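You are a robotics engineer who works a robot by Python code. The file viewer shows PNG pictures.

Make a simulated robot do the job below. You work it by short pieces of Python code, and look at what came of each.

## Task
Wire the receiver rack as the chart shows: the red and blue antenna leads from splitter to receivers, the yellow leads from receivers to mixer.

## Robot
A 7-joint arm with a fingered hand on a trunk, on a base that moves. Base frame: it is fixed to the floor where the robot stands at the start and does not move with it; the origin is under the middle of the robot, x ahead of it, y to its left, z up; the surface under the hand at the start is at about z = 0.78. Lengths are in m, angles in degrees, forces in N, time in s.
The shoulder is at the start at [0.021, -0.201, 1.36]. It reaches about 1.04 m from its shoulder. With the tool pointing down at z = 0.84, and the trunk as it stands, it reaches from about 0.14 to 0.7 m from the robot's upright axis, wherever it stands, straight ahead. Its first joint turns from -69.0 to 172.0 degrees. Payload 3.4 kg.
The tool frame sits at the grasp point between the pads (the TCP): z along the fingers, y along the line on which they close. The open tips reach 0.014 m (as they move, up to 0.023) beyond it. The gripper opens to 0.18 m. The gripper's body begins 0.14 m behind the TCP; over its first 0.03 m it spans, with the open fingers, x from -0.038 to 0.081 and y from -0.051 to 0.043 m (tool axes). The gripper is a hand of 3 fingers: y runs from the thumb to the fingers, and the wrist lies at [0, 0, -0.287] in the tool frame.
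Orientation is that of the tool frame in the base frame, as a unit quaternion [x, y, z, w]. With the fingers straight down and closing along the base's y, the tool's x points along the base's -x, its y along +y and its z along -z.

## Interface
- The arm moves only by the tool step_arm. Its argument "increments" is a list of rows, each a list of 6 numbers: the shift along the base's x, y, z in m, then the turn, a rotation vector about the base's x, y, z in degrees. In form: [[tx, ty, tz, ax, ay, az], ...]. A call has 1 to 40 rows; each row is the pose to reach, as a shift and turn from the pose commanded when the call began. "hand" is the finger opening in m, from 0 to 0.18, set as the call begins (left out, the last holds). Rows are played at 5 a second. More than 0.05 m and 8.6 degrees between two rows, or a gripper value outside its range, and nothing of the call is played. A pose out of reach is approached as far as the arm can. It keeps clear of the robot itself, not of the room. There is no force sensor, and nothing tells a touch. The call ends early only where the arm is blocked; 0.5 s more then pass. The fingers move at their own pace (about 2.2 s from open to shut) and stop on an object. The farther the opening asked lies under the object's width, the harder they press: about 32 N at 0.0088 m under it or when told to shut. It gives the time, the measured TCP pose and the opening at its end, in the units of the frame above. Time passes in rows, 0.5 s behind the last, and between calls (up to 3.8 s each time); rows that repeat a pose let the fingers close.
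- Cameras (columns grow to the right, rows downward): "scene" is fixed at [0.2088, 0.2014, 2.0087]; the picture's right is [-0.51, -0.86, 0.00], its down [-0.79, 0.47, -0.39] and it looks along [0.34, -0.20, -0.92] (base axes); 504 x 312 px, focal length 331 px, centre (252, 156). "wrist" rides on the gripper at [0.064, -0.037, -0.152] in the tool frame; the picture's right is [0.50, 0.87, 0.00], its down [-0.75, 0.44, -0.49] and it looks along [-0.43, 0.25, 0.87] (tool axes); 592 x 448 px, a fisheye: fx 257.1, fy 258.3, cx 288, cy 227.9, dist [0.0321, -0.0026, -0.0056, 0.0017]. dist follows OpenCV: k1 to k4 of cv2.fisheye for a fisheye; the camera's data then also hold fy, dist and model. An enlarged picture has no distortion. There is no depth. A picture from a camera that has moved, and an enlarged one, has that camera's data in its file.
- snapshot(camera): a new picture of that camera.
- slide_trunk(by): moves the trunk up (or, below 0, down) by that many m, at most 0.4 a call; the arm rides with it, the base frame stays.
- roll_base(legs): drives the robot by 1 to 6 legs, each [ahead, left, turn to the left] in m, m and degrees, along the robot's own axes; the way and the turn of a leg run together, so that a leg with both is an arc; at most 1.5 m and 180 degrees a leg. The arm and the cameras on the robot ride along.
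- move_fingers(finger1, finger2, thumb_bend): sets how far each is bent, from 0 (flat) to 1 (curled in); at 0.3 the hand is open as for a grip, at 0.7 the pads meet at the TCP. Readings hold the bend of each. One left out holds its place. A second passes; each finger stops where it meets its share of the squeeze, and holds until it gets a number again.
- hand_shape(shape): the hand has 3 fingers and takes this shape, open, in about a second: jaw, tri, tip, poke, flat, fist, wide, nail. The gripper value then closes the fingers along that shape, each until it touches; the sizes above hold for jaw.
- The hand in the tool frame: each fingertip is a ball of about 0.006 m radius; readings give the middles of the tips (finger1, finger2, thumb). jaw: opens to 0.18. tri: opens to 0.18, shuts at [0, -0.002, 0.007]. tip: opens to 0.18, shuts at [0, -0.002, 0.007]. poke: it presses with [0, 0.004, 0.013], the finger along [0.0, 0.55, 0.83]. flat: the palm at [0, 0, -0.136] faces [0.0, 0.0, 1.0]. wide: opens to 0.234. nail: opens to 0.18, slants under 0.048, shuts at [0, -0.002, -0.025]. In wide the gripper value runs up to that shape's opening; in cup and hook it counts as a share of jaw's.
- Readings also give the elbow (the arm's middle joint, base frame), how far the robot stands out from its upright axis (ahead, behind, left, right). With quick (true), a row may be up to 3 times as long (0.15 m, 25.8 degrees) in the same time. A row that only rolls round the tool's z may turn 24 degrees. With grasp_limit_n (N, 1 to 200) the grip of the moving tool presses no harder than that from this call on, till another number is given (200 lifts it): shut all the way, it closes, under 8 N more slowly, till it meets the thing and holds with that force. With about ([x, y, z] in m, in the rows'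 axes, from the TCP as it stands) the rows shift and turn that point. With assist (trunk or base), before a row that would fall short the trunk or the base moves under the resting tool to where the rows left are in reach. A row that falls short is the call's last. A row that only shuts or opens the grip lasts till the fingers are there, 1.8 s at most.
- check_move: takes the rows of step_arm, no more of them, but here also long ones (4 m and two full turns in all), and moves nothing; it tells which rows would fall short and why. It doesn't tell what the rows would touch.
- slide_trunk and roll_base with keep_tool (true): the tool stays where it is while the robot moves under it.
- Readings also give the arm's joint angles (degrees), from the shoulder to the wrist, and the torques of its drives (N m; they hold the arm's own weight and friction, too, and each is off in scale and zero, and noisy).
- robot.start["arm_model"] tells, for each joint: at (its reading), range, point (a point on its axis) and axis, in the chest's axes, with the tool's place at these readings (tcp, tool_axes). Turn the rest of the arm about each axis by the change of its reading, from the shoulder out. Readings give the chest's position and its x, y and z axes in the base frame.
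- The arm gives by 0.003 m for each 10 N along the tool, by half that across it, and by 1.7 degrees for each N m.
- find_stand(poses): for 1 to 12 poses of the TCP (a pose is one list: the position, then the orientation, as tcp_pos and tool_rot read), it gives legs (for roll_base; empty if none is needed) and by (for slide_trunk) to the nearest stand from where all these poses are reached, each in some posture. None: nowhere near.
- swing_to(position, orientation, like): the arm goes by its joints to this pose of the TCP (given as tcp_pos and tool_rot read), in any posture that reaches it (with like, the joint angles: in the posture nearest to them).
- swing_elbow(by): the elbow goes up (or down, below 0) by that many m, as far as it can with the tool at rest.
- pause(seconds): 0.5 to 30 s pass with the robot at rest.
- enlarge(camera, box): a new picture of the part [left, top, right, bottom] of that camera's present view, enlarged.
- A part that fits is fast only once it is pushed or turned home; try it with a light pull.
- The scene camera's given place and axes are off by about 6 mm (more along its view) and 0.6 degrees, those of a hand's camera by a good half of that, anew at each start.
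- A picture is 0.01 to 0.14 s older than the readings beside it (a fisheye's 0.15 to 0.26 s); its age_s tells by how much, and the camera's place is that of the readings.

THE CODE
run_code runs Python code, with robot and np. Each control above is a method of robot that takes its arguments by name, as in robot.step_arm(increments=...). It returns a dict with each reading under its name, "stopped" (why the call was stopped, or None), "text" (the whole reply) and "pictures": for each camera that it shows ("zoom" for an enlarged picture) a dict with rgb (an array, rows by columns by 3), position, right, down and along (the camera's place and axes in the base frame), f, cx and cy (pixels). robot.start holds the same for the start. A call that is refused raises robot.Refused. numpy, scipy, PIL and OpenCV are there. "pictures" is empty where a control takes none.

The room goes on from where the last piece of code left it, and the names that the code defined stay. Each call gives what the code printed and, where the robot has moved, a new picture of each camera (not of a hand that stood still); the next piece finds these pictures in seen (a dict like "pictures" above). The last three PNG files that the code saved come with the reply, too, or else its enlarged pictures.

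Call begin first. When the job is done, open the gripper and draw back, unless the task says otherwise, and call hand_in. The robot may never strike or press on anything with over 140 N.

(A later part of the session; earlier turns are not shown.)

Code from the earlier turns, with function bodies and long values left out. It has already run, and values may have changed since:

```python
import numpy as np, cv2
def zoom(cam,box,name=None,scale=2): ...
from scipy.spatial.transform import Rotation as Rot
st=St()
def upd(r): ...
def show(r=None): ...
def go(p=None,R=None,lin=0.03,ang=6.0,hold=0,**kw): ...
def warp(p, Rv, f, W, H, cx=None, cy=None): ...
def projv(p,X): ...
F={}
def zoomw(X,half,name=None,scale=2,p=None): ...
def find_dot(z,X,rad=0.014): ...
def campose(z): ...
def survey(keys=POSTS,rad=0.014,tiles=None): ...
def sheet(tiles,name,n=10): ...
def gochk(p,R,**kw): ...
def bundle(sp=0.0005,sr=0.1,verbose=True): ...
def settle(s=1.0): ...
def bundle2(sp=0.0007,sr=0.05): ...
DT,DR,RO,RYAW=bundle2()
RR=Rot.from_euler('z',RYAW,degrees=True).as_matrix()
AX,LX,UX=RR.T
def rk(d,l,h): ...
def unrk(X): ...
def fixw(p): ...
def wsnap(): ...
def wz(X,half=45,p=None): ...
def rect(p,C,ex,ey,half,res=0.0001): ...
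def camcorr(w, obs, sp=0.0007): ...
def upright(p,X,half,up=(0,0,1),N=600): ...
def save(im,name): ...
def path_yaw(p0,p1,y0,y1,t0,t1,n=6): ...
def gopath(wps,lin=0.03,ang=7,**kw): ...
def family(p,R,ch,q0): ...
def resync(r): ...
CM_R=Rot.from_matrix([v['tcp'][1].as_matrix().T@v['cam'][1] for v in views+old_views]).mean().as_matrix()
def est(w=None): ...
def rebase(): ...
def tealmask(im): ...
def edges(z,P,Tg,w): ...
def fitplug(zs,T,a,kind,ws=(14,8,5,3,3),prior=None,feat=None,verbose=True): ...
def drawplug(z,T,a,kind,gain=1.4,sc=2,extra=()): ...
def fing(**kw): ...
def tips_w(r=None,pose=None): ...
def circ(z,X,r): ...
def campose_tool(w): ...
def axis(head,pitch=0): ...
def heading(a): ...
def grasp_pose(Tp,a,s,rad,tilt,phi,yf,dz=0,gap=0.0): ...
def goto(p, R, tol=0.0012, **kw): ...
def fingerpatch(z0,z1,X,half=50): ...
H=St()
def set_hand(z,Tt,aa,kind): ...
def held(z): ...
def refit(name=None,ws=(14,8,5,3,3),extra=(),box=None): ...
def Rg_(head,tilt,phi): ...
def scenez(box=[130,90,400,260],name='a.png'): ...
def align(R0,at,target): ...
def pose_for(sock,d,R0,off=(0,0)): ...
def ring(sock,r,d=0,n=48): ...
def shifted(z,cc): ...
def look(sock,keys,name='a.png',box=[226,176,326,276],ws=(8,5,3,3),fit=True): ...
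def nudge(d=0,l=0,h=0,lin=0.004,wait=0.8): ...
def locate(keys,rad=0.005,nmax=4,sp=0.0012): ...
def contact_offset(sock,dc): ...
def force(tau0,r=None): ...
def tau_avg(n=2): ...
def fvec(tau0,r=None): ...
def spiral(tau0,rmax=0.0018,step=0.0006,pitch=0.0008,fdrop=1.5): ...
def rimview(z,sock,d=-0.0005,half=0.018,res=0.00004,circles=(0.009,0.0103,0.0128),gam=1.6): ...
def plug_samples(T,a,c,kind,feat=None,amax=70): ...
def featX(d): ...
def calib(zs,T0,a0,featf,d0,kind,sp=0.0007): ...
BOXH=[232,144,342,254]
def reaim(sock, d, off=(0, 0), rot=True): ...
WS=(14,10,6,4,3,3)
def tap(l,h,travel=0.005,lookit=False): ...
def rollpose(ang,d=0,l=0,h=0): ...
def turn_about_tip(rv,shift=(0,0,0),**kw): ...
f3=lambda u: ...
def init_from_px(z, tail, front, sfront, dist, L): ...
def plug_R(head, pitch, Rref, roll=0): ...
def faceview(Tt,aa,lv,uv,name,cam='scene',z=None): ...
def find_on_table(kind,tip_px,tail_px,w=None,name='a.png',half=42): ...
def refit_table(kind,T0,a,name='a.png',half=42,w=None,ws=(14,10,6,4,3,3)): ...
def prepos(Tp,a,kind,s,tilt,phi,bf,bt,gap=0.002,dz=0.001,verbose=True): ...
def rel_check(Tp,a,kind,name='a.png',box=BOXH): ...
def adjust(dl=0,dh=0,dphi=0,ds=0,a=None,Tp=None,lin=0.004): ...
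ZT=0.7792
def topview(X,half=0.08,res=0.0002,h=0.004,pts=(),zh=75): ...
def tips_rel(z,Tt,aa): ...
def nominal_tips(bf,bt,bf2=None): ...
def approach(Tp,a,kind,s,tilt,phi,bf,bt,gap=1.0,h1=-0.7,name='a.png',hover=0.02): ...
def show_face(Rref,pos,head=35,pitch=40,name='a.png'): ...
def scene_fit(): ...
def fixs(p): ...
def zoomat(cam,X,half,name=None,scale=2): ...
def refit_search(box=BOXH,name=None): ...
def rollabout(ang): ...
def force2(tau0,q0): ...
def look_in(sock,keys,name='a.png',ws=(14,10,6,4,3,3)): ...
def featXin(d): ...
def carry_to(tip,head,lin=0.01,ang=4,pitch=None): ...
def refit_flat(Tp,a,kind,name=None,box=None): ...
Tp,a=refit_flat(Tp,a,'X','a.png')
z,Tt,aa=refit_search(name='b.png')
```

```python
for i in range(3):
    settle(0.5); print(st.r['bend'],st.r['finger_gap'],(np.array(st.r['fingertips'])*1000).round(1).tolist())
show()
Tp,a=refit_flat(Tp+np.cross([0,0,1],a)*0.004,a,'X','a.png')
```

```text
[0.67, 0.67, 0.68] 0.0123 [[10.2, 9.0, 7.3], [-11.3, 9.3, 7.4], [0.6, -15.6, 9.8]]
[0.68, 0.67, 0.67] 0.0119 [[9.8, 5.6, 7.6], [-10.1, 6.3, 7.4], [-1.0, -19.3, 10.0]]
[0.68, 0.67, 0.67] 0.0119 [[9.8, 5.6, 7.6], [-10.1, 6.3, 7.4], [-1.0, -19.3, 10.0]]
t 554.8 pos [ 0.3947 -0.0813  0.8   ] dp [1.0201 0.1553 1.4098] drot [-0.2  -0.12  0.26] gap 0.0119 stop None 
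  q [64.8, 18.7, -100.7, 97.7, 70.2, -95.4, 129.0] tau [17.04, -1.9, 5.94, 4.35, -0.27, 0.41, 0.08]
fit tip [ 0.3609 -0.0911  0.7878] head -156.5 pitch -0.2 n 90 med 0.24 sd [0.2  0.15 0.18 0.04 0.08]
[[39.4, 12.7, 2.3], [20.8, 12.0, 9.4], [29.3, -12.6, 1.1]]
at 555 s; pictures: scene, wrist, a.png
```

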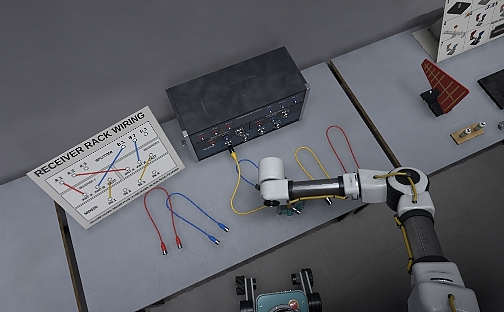

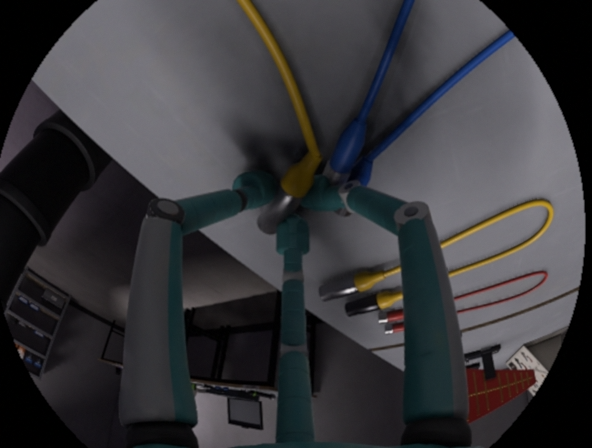

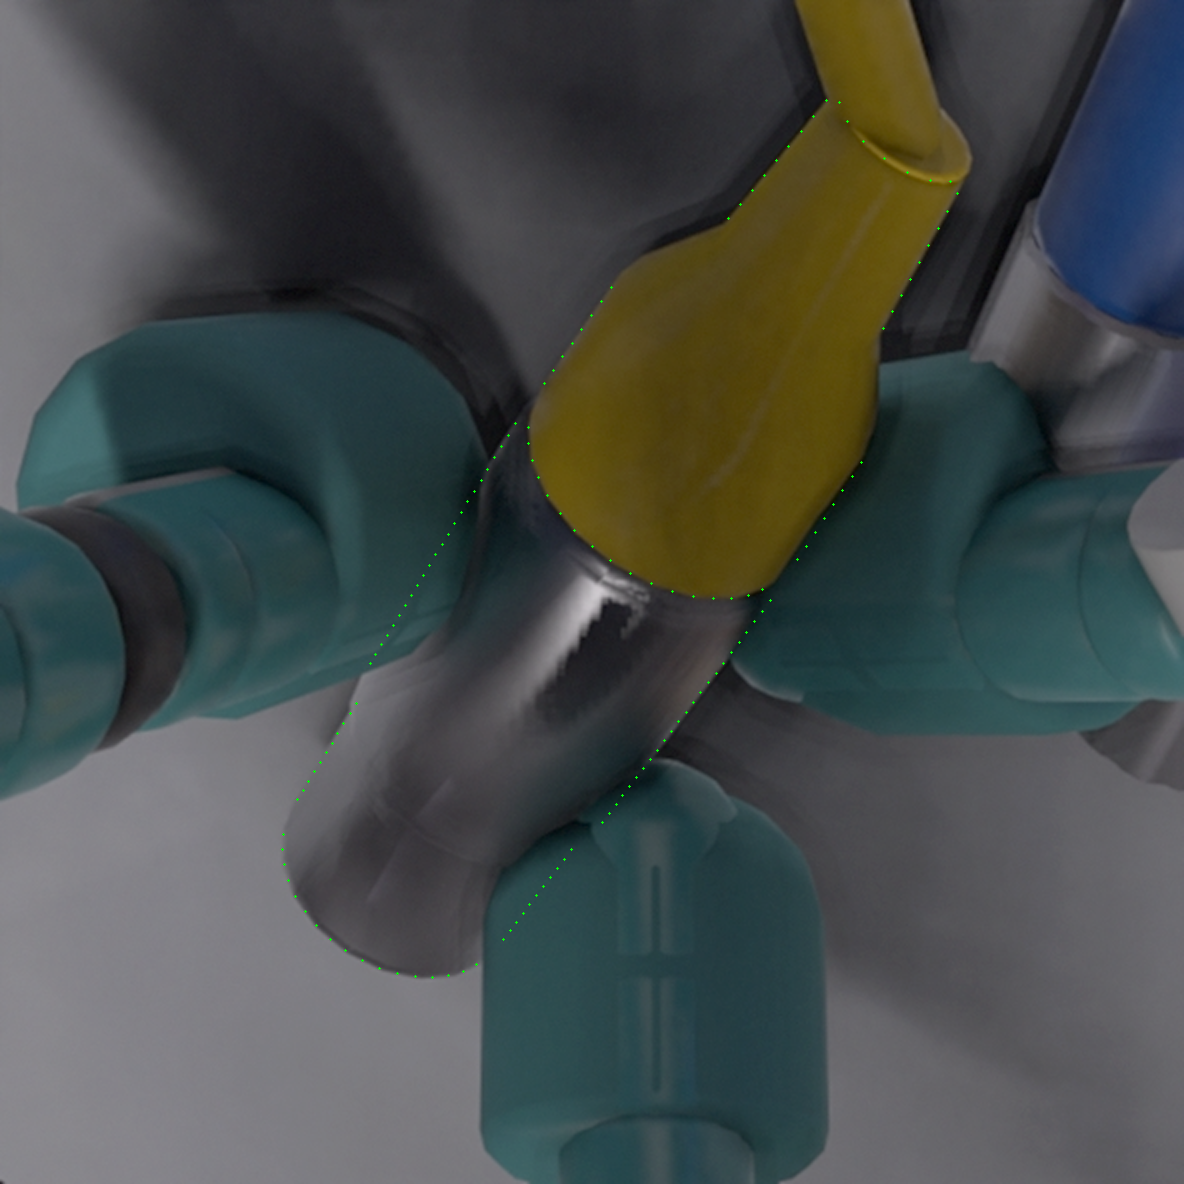

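```python
go(st.p+[0,0,0.007]+a*0.006,lin=0.003); settle(0.8); print(st.r['bend'],st.r['finger_gap'],(np.array(st.r['fingertips'])*1000).round(1).tolist())
z,Tt,aa=refit_search(name='a.png'); print(tips_rel(z,Tt,aa).round(1),heading(aa),np.degrees(aa[2]))
```

```text
[0.68, 0.68, 0.67] 0.0119 [[11.3, 3.6, 8.0], [-10.7, 4.9, 8.3], [-0.4, -20.0, 11.3]]
  score 80 in tool: tip [-26.9  -6.6  22.7] axis [-0.938  0.061  0.342] moved [ 0.2 -0.6  0.3] turned 1.7
[[ 40.3  12.5   2. ]
 [ 19.4  11.7   9.3]
 [ 29.6 -11.8   0.3]] -154.95985485329368 0.3486419018751615
at 557 s; pictures: scene, wrist, a.png
```

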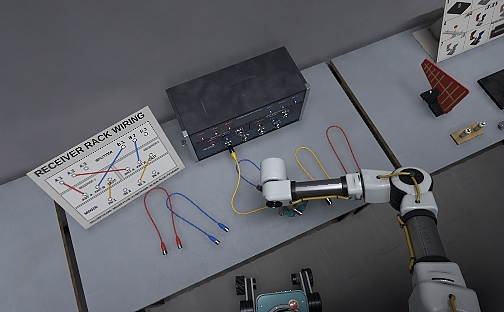

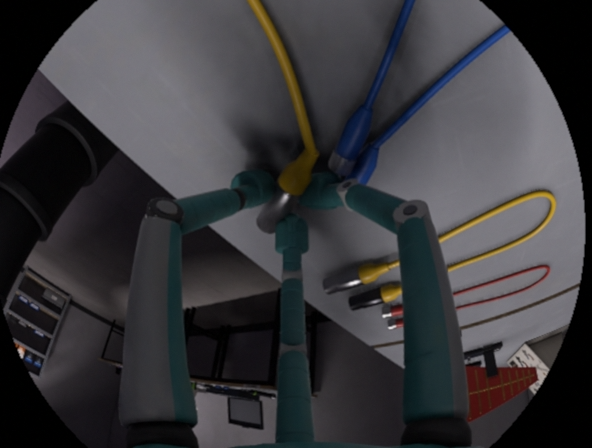

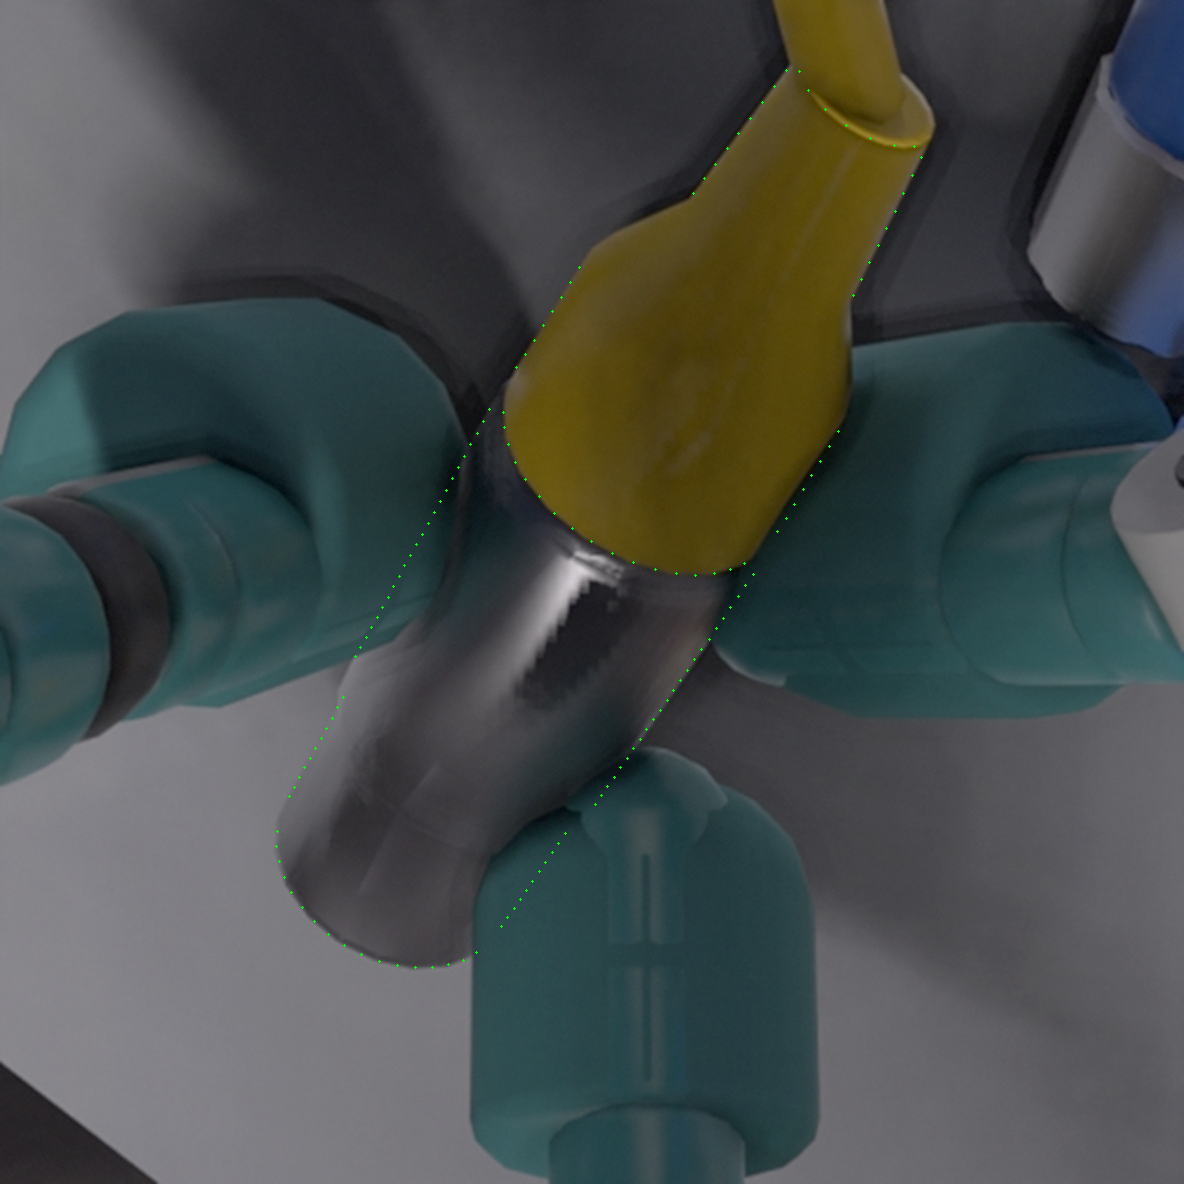

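```python
def carry_tail(tail,head,lin=0.008,ang=4,L=0.072,check=True,name=None):
    a0=st.R.apply(H.at); dR=Rot.from_euler('z',((head-heading(a0)+180)%360-180),degrees=True); R=dR*st.R
    r=go(np.array(tail)+dR.apply(a0)*L-R.apply(H.Tt),R,lin=lin,ang=ang)
    if check:
        settle(0.5); o=H.at.copy(); z,Tt,aa=refit_search(name=name); print('  bend',st.r['bend'],st.r['finger_gap'],'q',np.round(st.r['joint angles']))
        return np.degrees(np.arccos(min(1,o@H.at)))<5
for tl,hd in [([0.425,-0.065,0.825],-150),([0.445,-0.075,0.85],-125),([0.48,-0.09,0.865],-95)]:
    if not carry_tail(tl,hd,name='a.png'): break
```

```text
score 86 in tool: tip [-26.9  -6.6  22.7] axis [-0.938  0.061  0.342] moved [-0.  -0.   0.1] turned 0.0
  bend [0.68, 0.68, 0.67] 0.0119 q [  69.   21. -100.  103.   72.  -98.  126.]
  score 68 in tool: tip [-27.   -6.7  22.9] axis [-0.938  0.06   0.342] moved [-0.  -0.1  0.1] turned 0.1
  bend [0.68, 0.68, 0.67] 0.0119 q [  74.   21. -104.  106.   67.  -96.  105.]
  score 74 in tool: tip [-26.9  -6.6  23. ] axis [-0.937  0.06   0.345] moved [0.1 0.  0.1] turned 0.2
  bend [0.68, 0.68, 0.67] 0.0119 q [  78.   21. -109.  106.   61.  -89.   76.]
at 564 s; pictures: scene, wrist, a.png
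```

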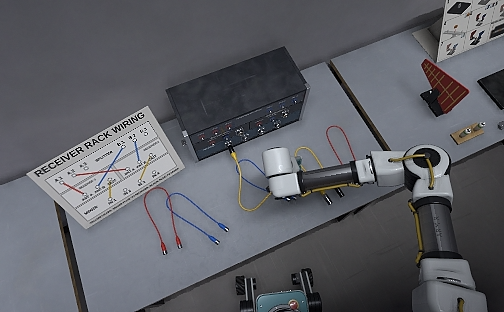

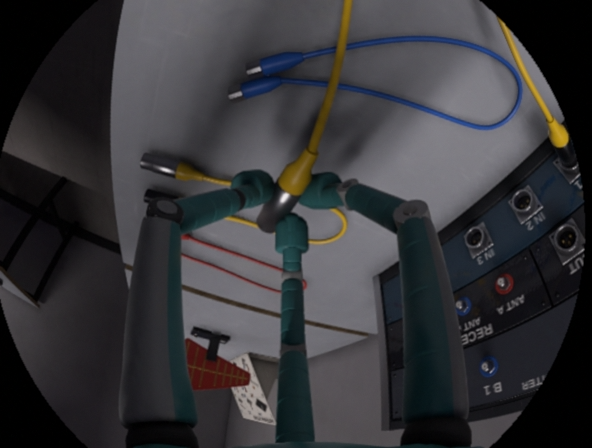

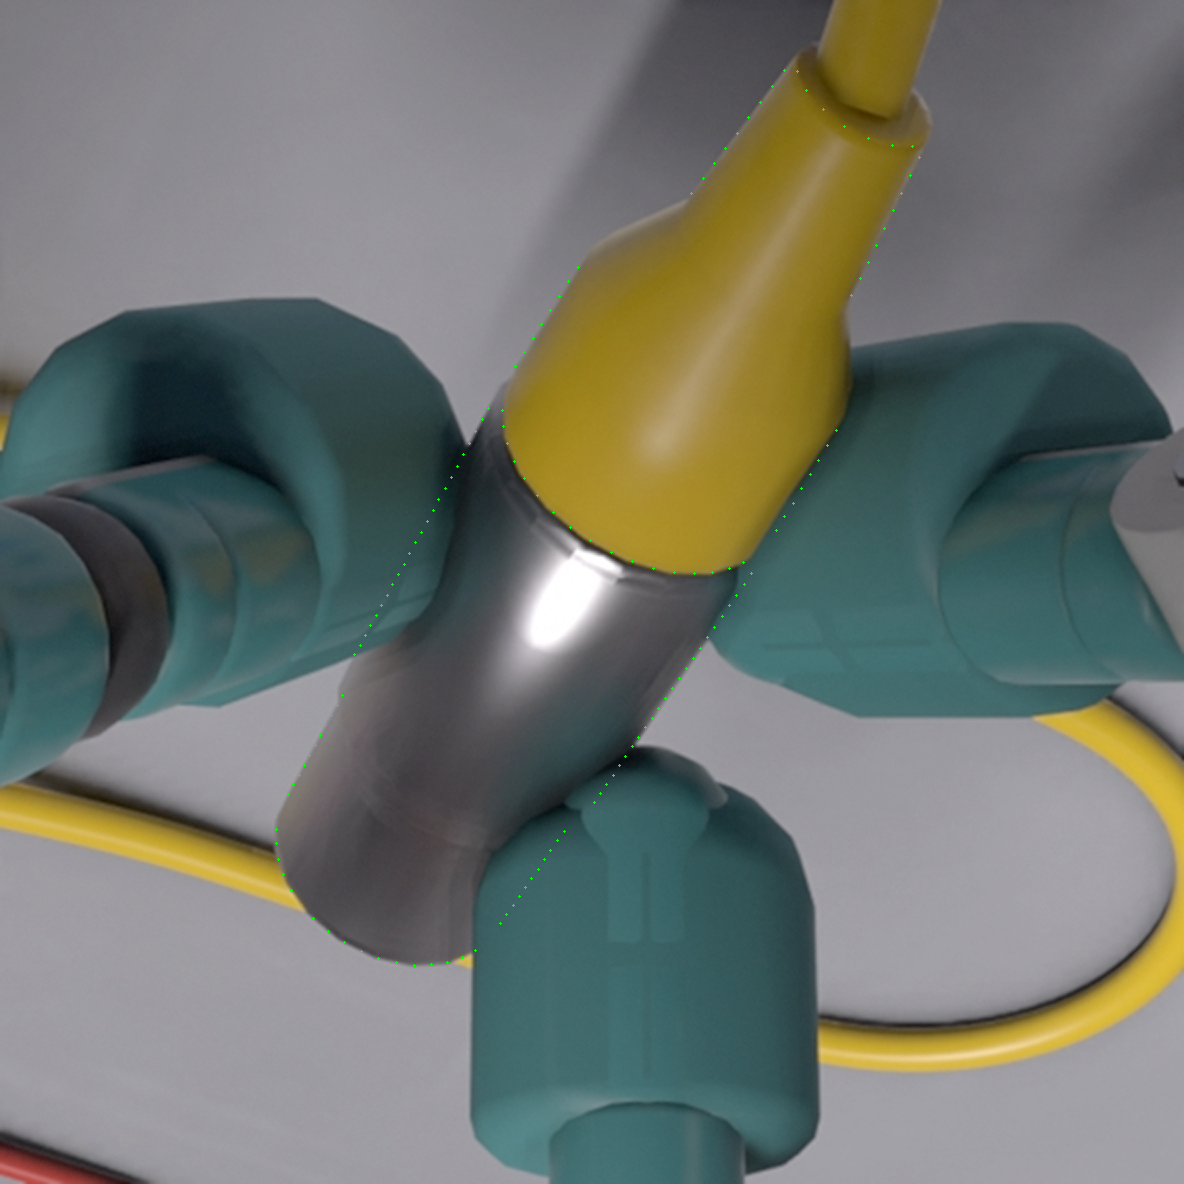

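```python
for tl,hd in [([0.51,-0.09,0.875],-60),([0.54,-0.07,0.885],-25)]:
    if not carry_tail(tl,hd,name=None): break
Rref=st.R
zs,Tt,aa=show_face(Rref,np.array([0.55,-0.03,0.90]),head=20,pitch=35,name='a.png'); show()
save(rimview(wz(F['R1O'],30),'R1O'),'b.png')
```

```text
score 69 in tool: tip [-26.8  -6.7  23. ] axis [-0.935  0.061  0.348] moved [ 0.1 -0.   0. ] turned 0.2
  bend [0.68, 0.68, 0.67] 0.0119 q [  82.   23. -113.  107.   54.  -76.   45.]
  score 72 in tool: tip [-27.3  -6.6  23.8] axis [-0.937  0.058  0.345] moved [-0.5  0.1  0.8] turned 0.3
  bend [0.68, 0.68, 0.67] 0.0119 q [  86.   22. -116.  105.   54.  -60.   12.]
fit tip [ 0.5868 -0.0264  0.9065] head 20.9 pitch 34.8 n 85 med 0.24 sd [0.34 0.19 0.07 0.04 0.09]
  in tool: tip [-27.3  -6.6  24.6] axis [-0.933  0.067  0.354] moved [-0.1 -0.   0.8] turned 0.7
t 573.1 pos [ 0.5496 -0.0306  0.8994] dp [-0.4 -0.6 -0.6] drot [ 0.26 -0.23  0.38] gap 0.0119 stop None 
  q [64.2, 42.8, -112.2, 107.5, -14.8, -23.6, 3.2] tau [16.95, 1.17, 6.94, 5.1, -0.64, 0.06, 0.02]
at 573 s; pictures: scene, wrist, a.png, b.png
```

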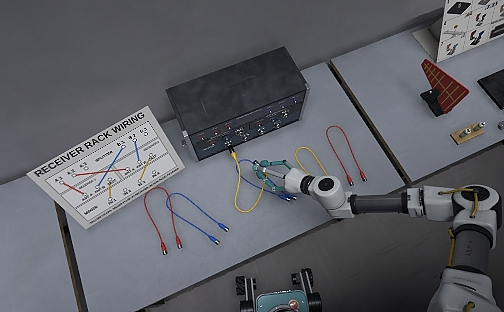

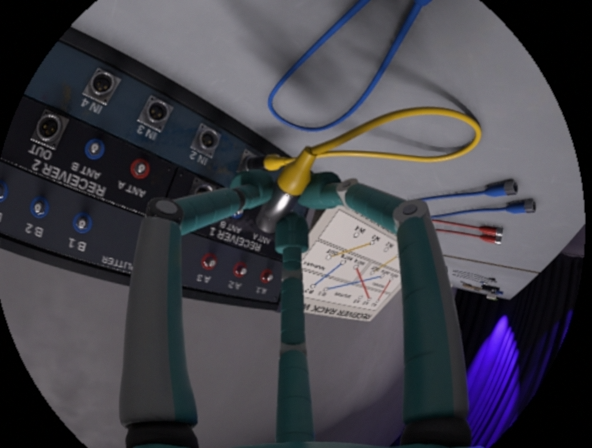

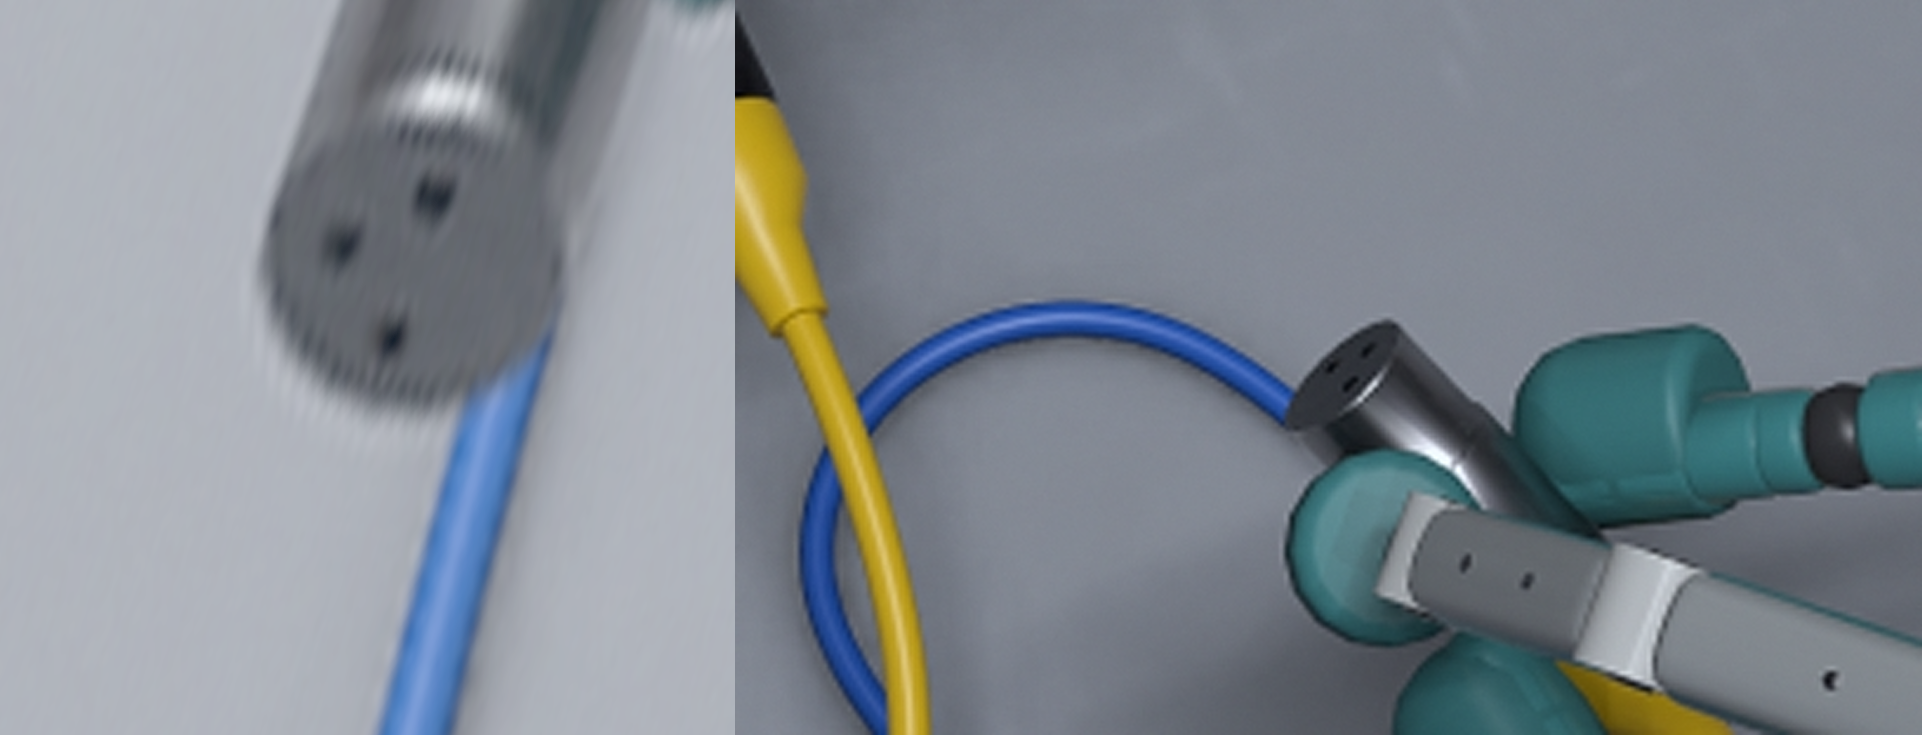

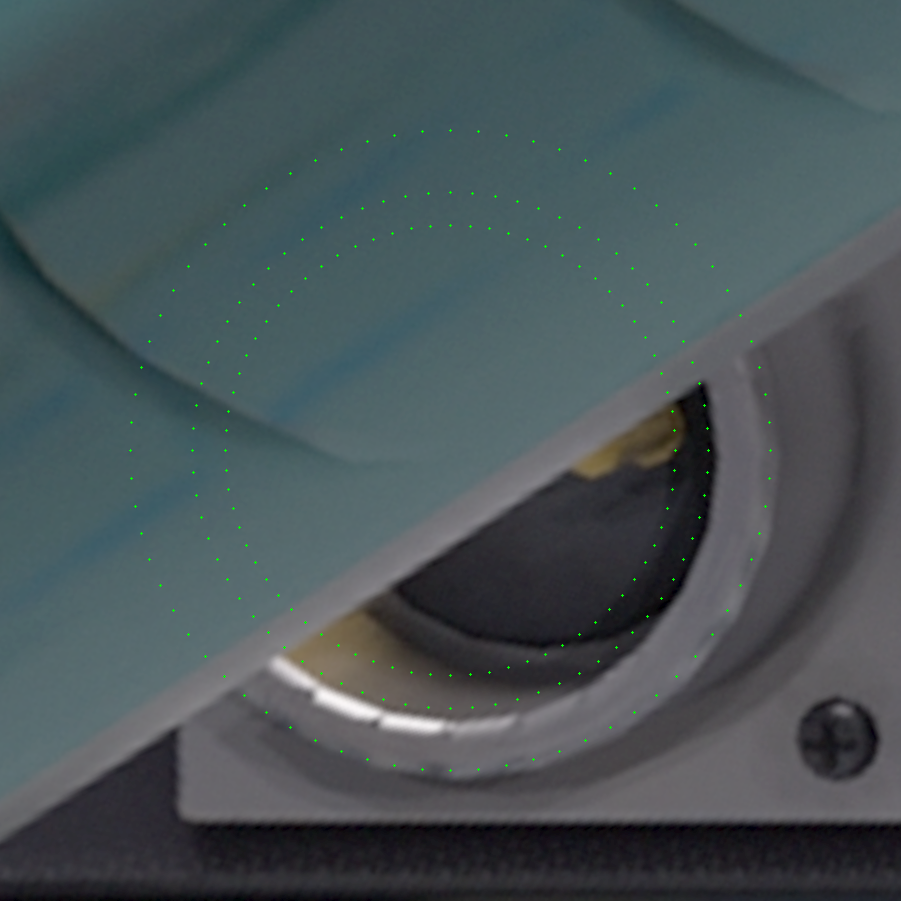

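```python
save(np.hstack([rimview(wz(F[k],30),k,d=0.004) for k in ['R2O','IN3']]),'b.png')
Rref=plug_R(RYAW,0,Rref)
p,R=pose_for('R1O',-0.04,Rref)
r=gopath([(p,R)],lin=0.012,ang=5); settle(0.8); show(); rebase()
p,R=pose_for('R1O',-0.012,Rref); go(p,R,lin=0.008); settle(0.8)
KR1=['R2A','R1B','R1A','A3','R2B','B1']
look('R1O',KR1,box=BOXH,ws=WS); show()
```

```text
t 576.4 pos [ 0.6424 -0.0273  0.9011] dp [ 0.7443  0.3009 -0.7253] drot [ 0.18 -0.18 -0.18] gap 0.0115 stop None 
  q [93.9, 10.9, -124.8, 93.5, 68.1, -44.3, -7.0] tau [22.24, -0.64, 6.9, -1.79, -0.92, 0.09, 0.06]
  cam corr (d,l,h) [-0.19 -0.87  0.79] {'R2A': 0.44, 'R1B': 0.13, 'R1A': 0.12, 'R2B': 0.2}
  tip-sock (d,l,h) [-12.52  -0.62   0.77] yaw 0.4 pitch -0.2 | in-hand shift [-1.03 -0.32  0.93] turn 0.2
t 578.5 pos [ 0.6694 -0.0302  0.901 ] dp [-0.0736  0.5891 -0.8253] drot [0.22 0.14 0.42] gap 0.0115 stop None 
  q [92.9, 8.5, -123.5, 86.9, 73.3, -43.8, -13.6] tau [23.31, -0.58, 6.69, -2.27, -0.97, 0.15, 0.12]
at 578 s; pictures: scene, wrist, b.png, a.png
```

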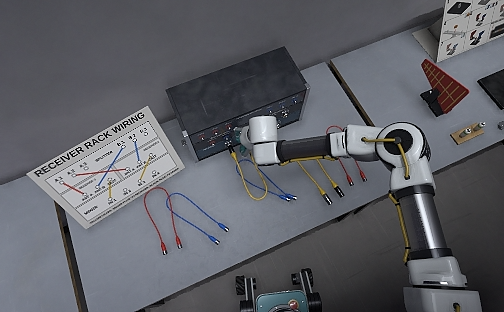

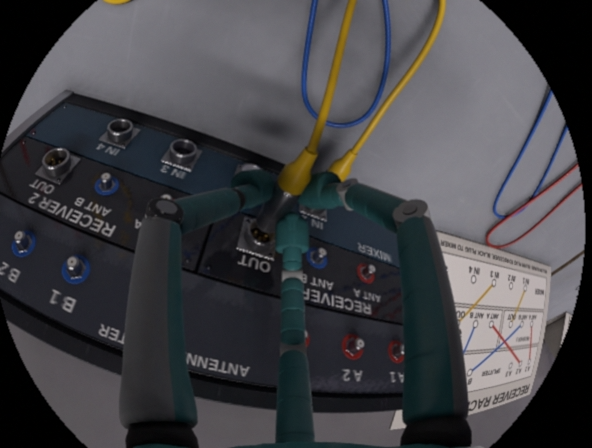

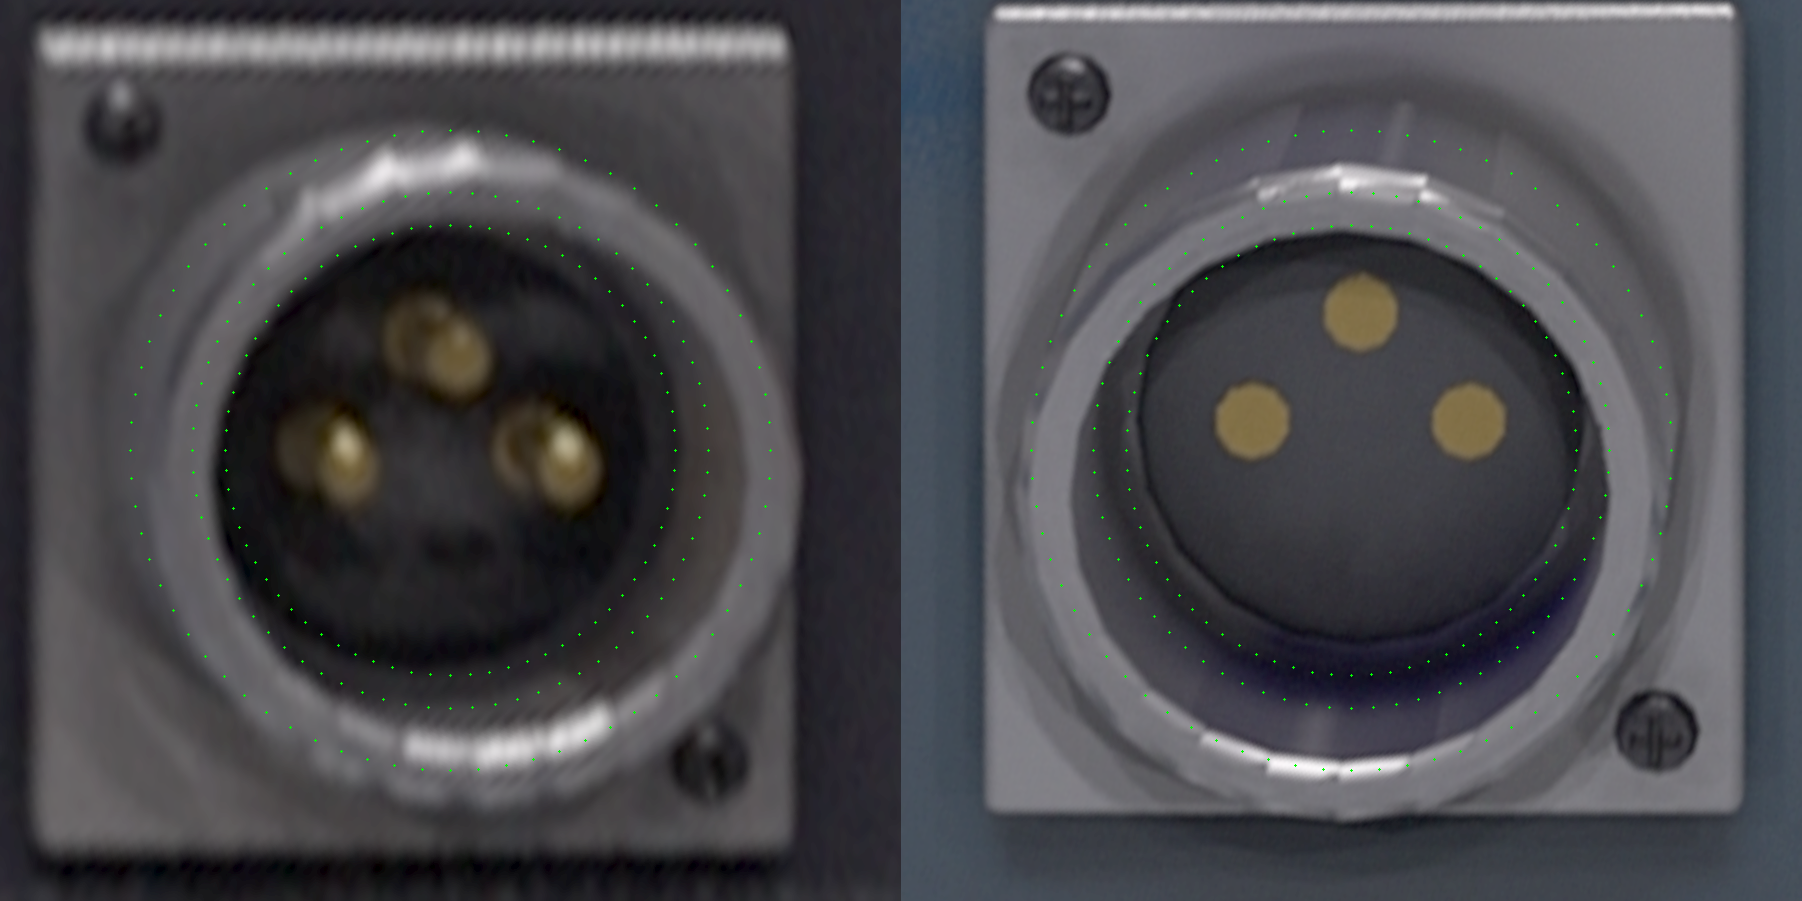

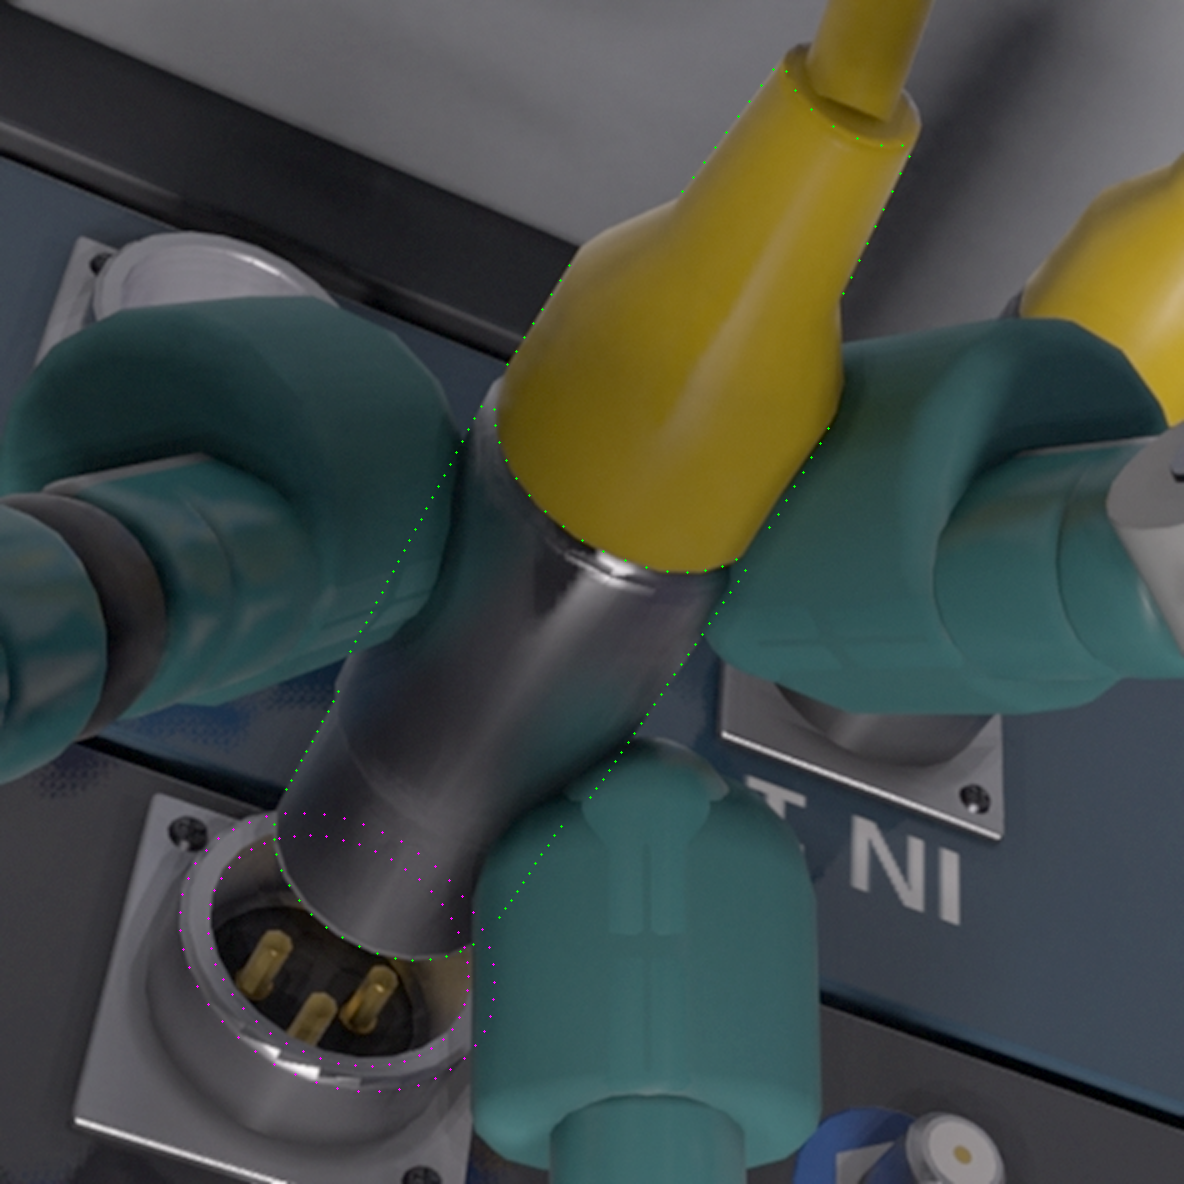

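```python
def creep(tau0,dmax,step=0.001,fmax=4.0,wait=0.5):
    n=int(round(dmax/step)); out=[]
    for i in range(n):
        nudge(d=step,wait=wait); f=force(tau0); out.append(round(f,1))
        if f>fmax: break
    print('  creep F',out); return (i+1)*step,f
reaim('R1O',-0.007,off=(-0.0003,0.0008)); nudge(d=0.002); tau0=tau_avg()
look('R1O',KR1,None,box=BOXH,ws=WS)
creep(tau0,0.009); settle(0.5)
look('R1O',KR1,box=BOXH,ws=WS); contact_offset('R1O',0.0); print(fvec(tau0).round(1))
```

```text
cam corr (d,l,h) [ 1.06 -0.17  1.  ] {'R2A': 0.09, 'R1B': 0.05, 'R1A': 0.05, 'A3': 0.01}
  tip-sock (d,l,h) [-4.6  -0.76  1.09] yaw -0.1 pitch -0.0 | in-hand shift [-0.07 -0.01  0.09] turn 0.0
  creep F [-0.0, -0.3, 0.3, 2.3, 4.6]
  cam corr (d,l,h) [1.48 0.15 1.98] {'R2A': 0.13, 'R1B': 0.06, 'R1A': 0.12, 'A3': 0.01}
  tip-sock (d,l,h) [-1.46 -0.92  1.7 ] yaw 0.1 pitch 0.1 | in-hand shift [-0.76 -0.28  0.08] turn 0.4
  if touching: (d,l,h) [ 0.   -0.57  0.42] ray shift 1.97 mm
[ 5.8  0.2 -1.5]
at 588 s; pictures: scene, wrist, a.png
```

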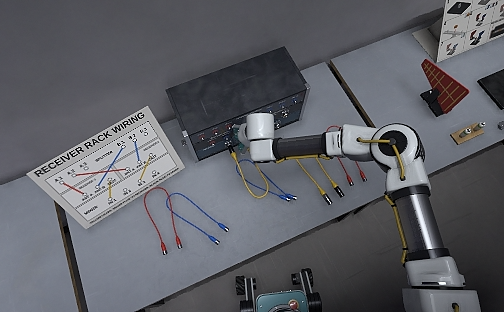

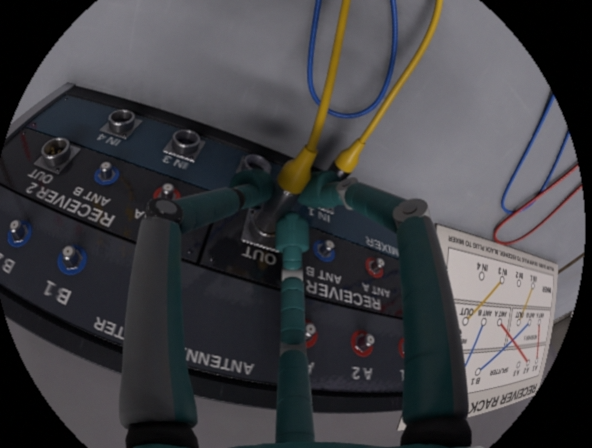

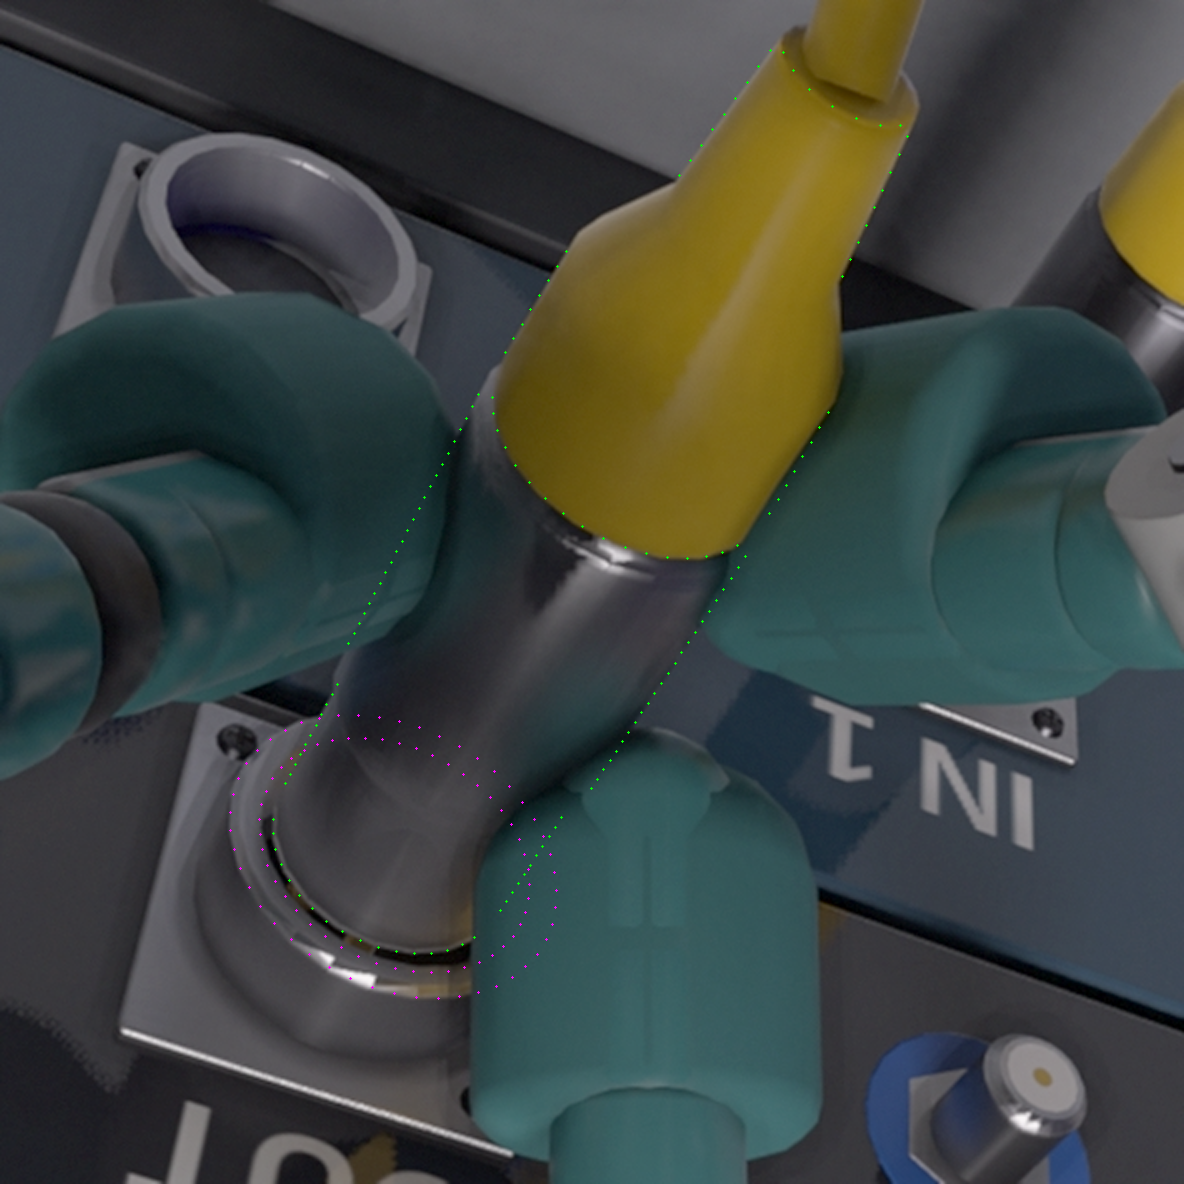

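```python
def debias(mm):
    v=H.T/np.linalg.norm(H.T)*mm/1000; H.T=H.T+v; H.Tt=H.Tt+CM_R@DR@v
debias(2.0); print(H.Tt, st.p+st.R.apply(H.Tt)-F['R1O'])
def rollscan(tau0,tot,step=2.5,fdrop=2.0,wait=0.5):
    out=[]; n=int(round(abs(tot)/step))
    for i in range(n):
        turn_about_tip(AX*step*np.sign(tot),ang=3); settle(wait); f=force(tau0); out.append(round(f,1))
        if f<fdrop: break
    print('  roll',(i+1)*step*np.sign(tot),'F',out); return (i+1)*step*np.sign(tot),f
rolled,f=rollscan(tau0,25)
look('R1O',KR1,box=BOXH,ws=WS); contact_offset('R1O',0.0); print(fvec(tau0).round(1)); show()
```

```text
[-0.0269 -0.0069  0.0246] [ 0.0002  0.0001 -0.0002]
  roll 25.0 F [4.5, 4.6, 4.6, 4.2, 4.0, 4.1, 2.7, 2.6, 4.4, 3.5]
  cam corr (d,l,h) [ 2.02 -1.93  0.  ] {'R1B': 0.06, 'R1A': 0.2, 'A3': 0.01, 'R2B': 0.13}
  tip-sock (d,l,h) [-1.   -4.34  2.88] yaw -0.6 pitch 1.4 | in-hand shift [-1.13 -1.14  1.71] turn 1.5
  if touching: (d,l,h) [ 0.   -3.76  2.2 ] ray shift 1.34 mm
[3.  1.4 0.3]
t 599.8 pos [ 0.68   -0.0395  0.9035] dp [-1.2195 -1.0777 -0.2601] drot [0.17 0.17 0.07] gap 0.0116 stop None 
  q [85.2, 19.7, -110.9, 82.4, 95.2, -32.0, -39.4] tau [24.45, -0.14, 8.08, -2.66, -1.22, 1.01, 0.06]
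at 600 s; pictures: scene, wrist, a.png
```

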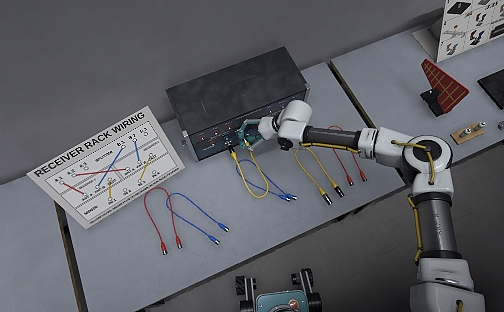

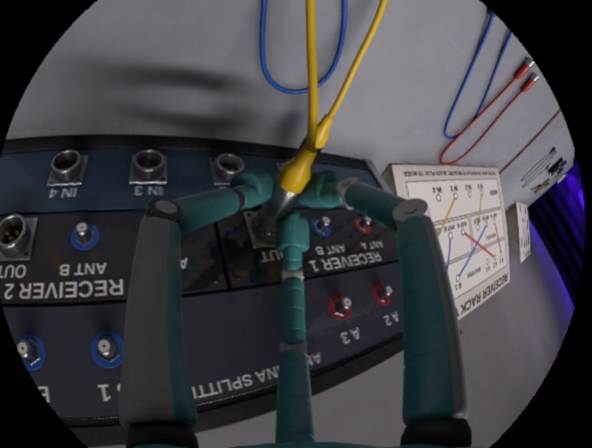

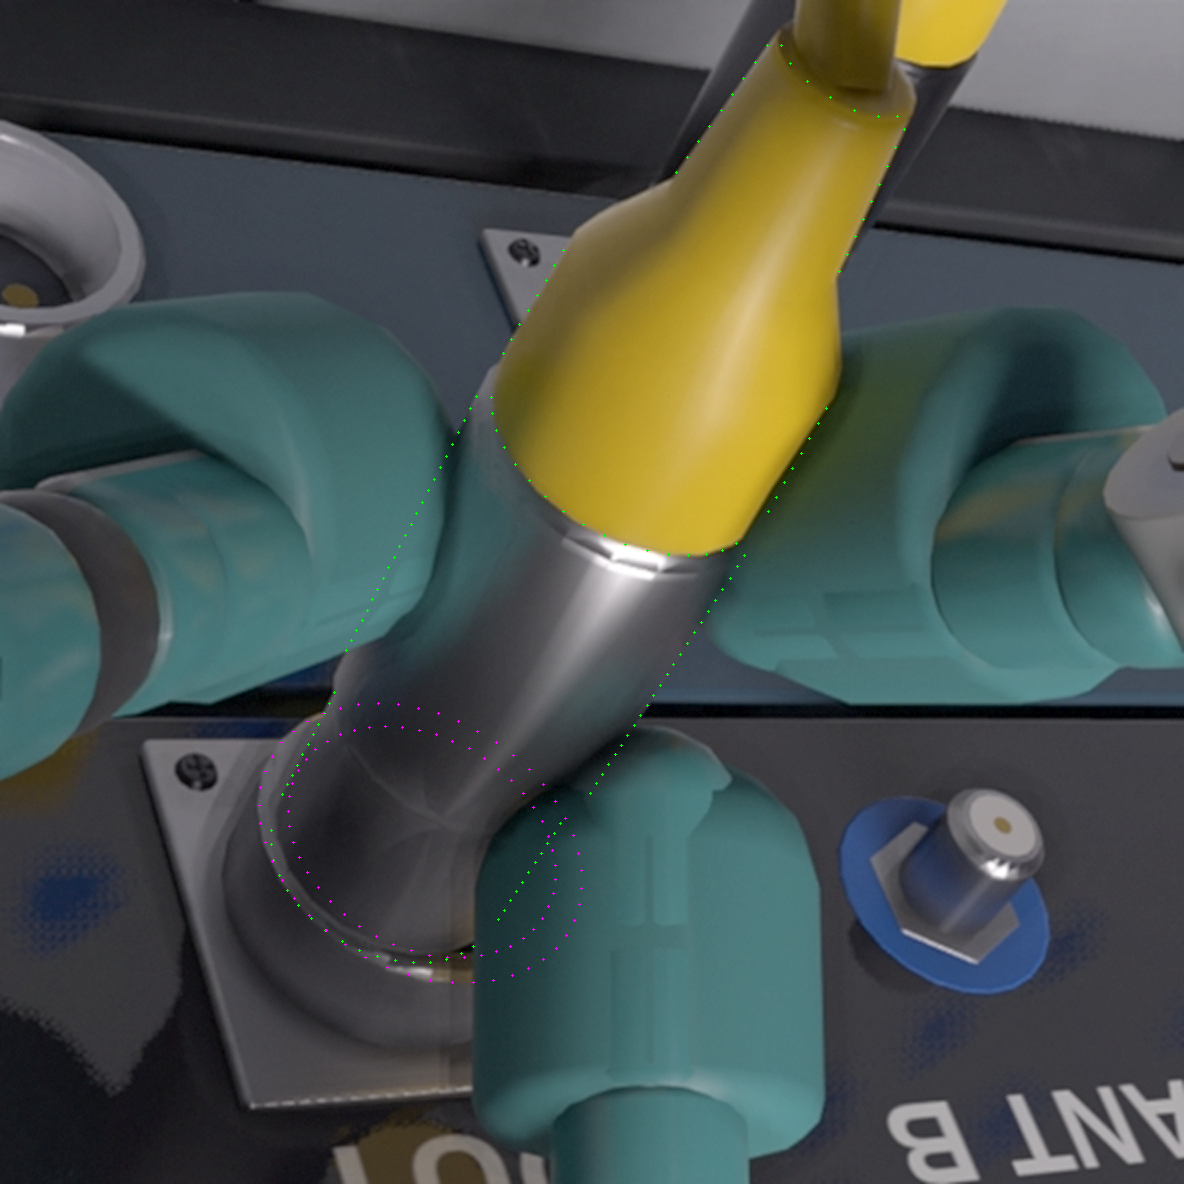

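```python
nudge(d=-0.008); turn_about_tip(AX*-9.5,ang=3); settle(0.8)
look('R1O',KR1,box=BOXH,ws=(20,)+WS); print(H.Tt,H.at)
reaim('R1O',-0.005,off=(-0.0007,0.0012)); 
look('R1O',KR1,box=BOXH,ws=WS);print(H.Tt,H.at, RR.T@(held(H.z)[0]-H.z['position']))
```

```text
cam corr (d,l,h) [ 1.13 -1.33  1.33] {'R1B': 0.04, 'R1A': 0.06, 'A3': 0.07, 'R2B': 0.04}
  tip-sock (d,l,h) [-8.85 -1.9   1.98] yaw 0.5 pitch 0.4 | in-hand shift [-0.01  0.41 -0.76] turn 1.5
[-0.0263 -0.007   0.0231] [-0.9328  0.0796  0.3515]
  cam corr (d,l,h) [ 1.93 -1.02  0.37] {'R1B': 0.03, 'R1A': 0.1, 'A3': 0.07, 'R2B': 0.14}
  tip-sock (d,l,h) [-4.88 -1.08  1.99] yaw -0.1 pitch 0.0 | in-hand shift [-0.06 -0.04  0.07] turn 0.1
[-0.0263 -0.007   0.023 ] [-0.9332  0.0797  0.3505] [ 0.1438  0.066  -0.1121]
at 606 s; pictures: scene, wrist, a.png
```

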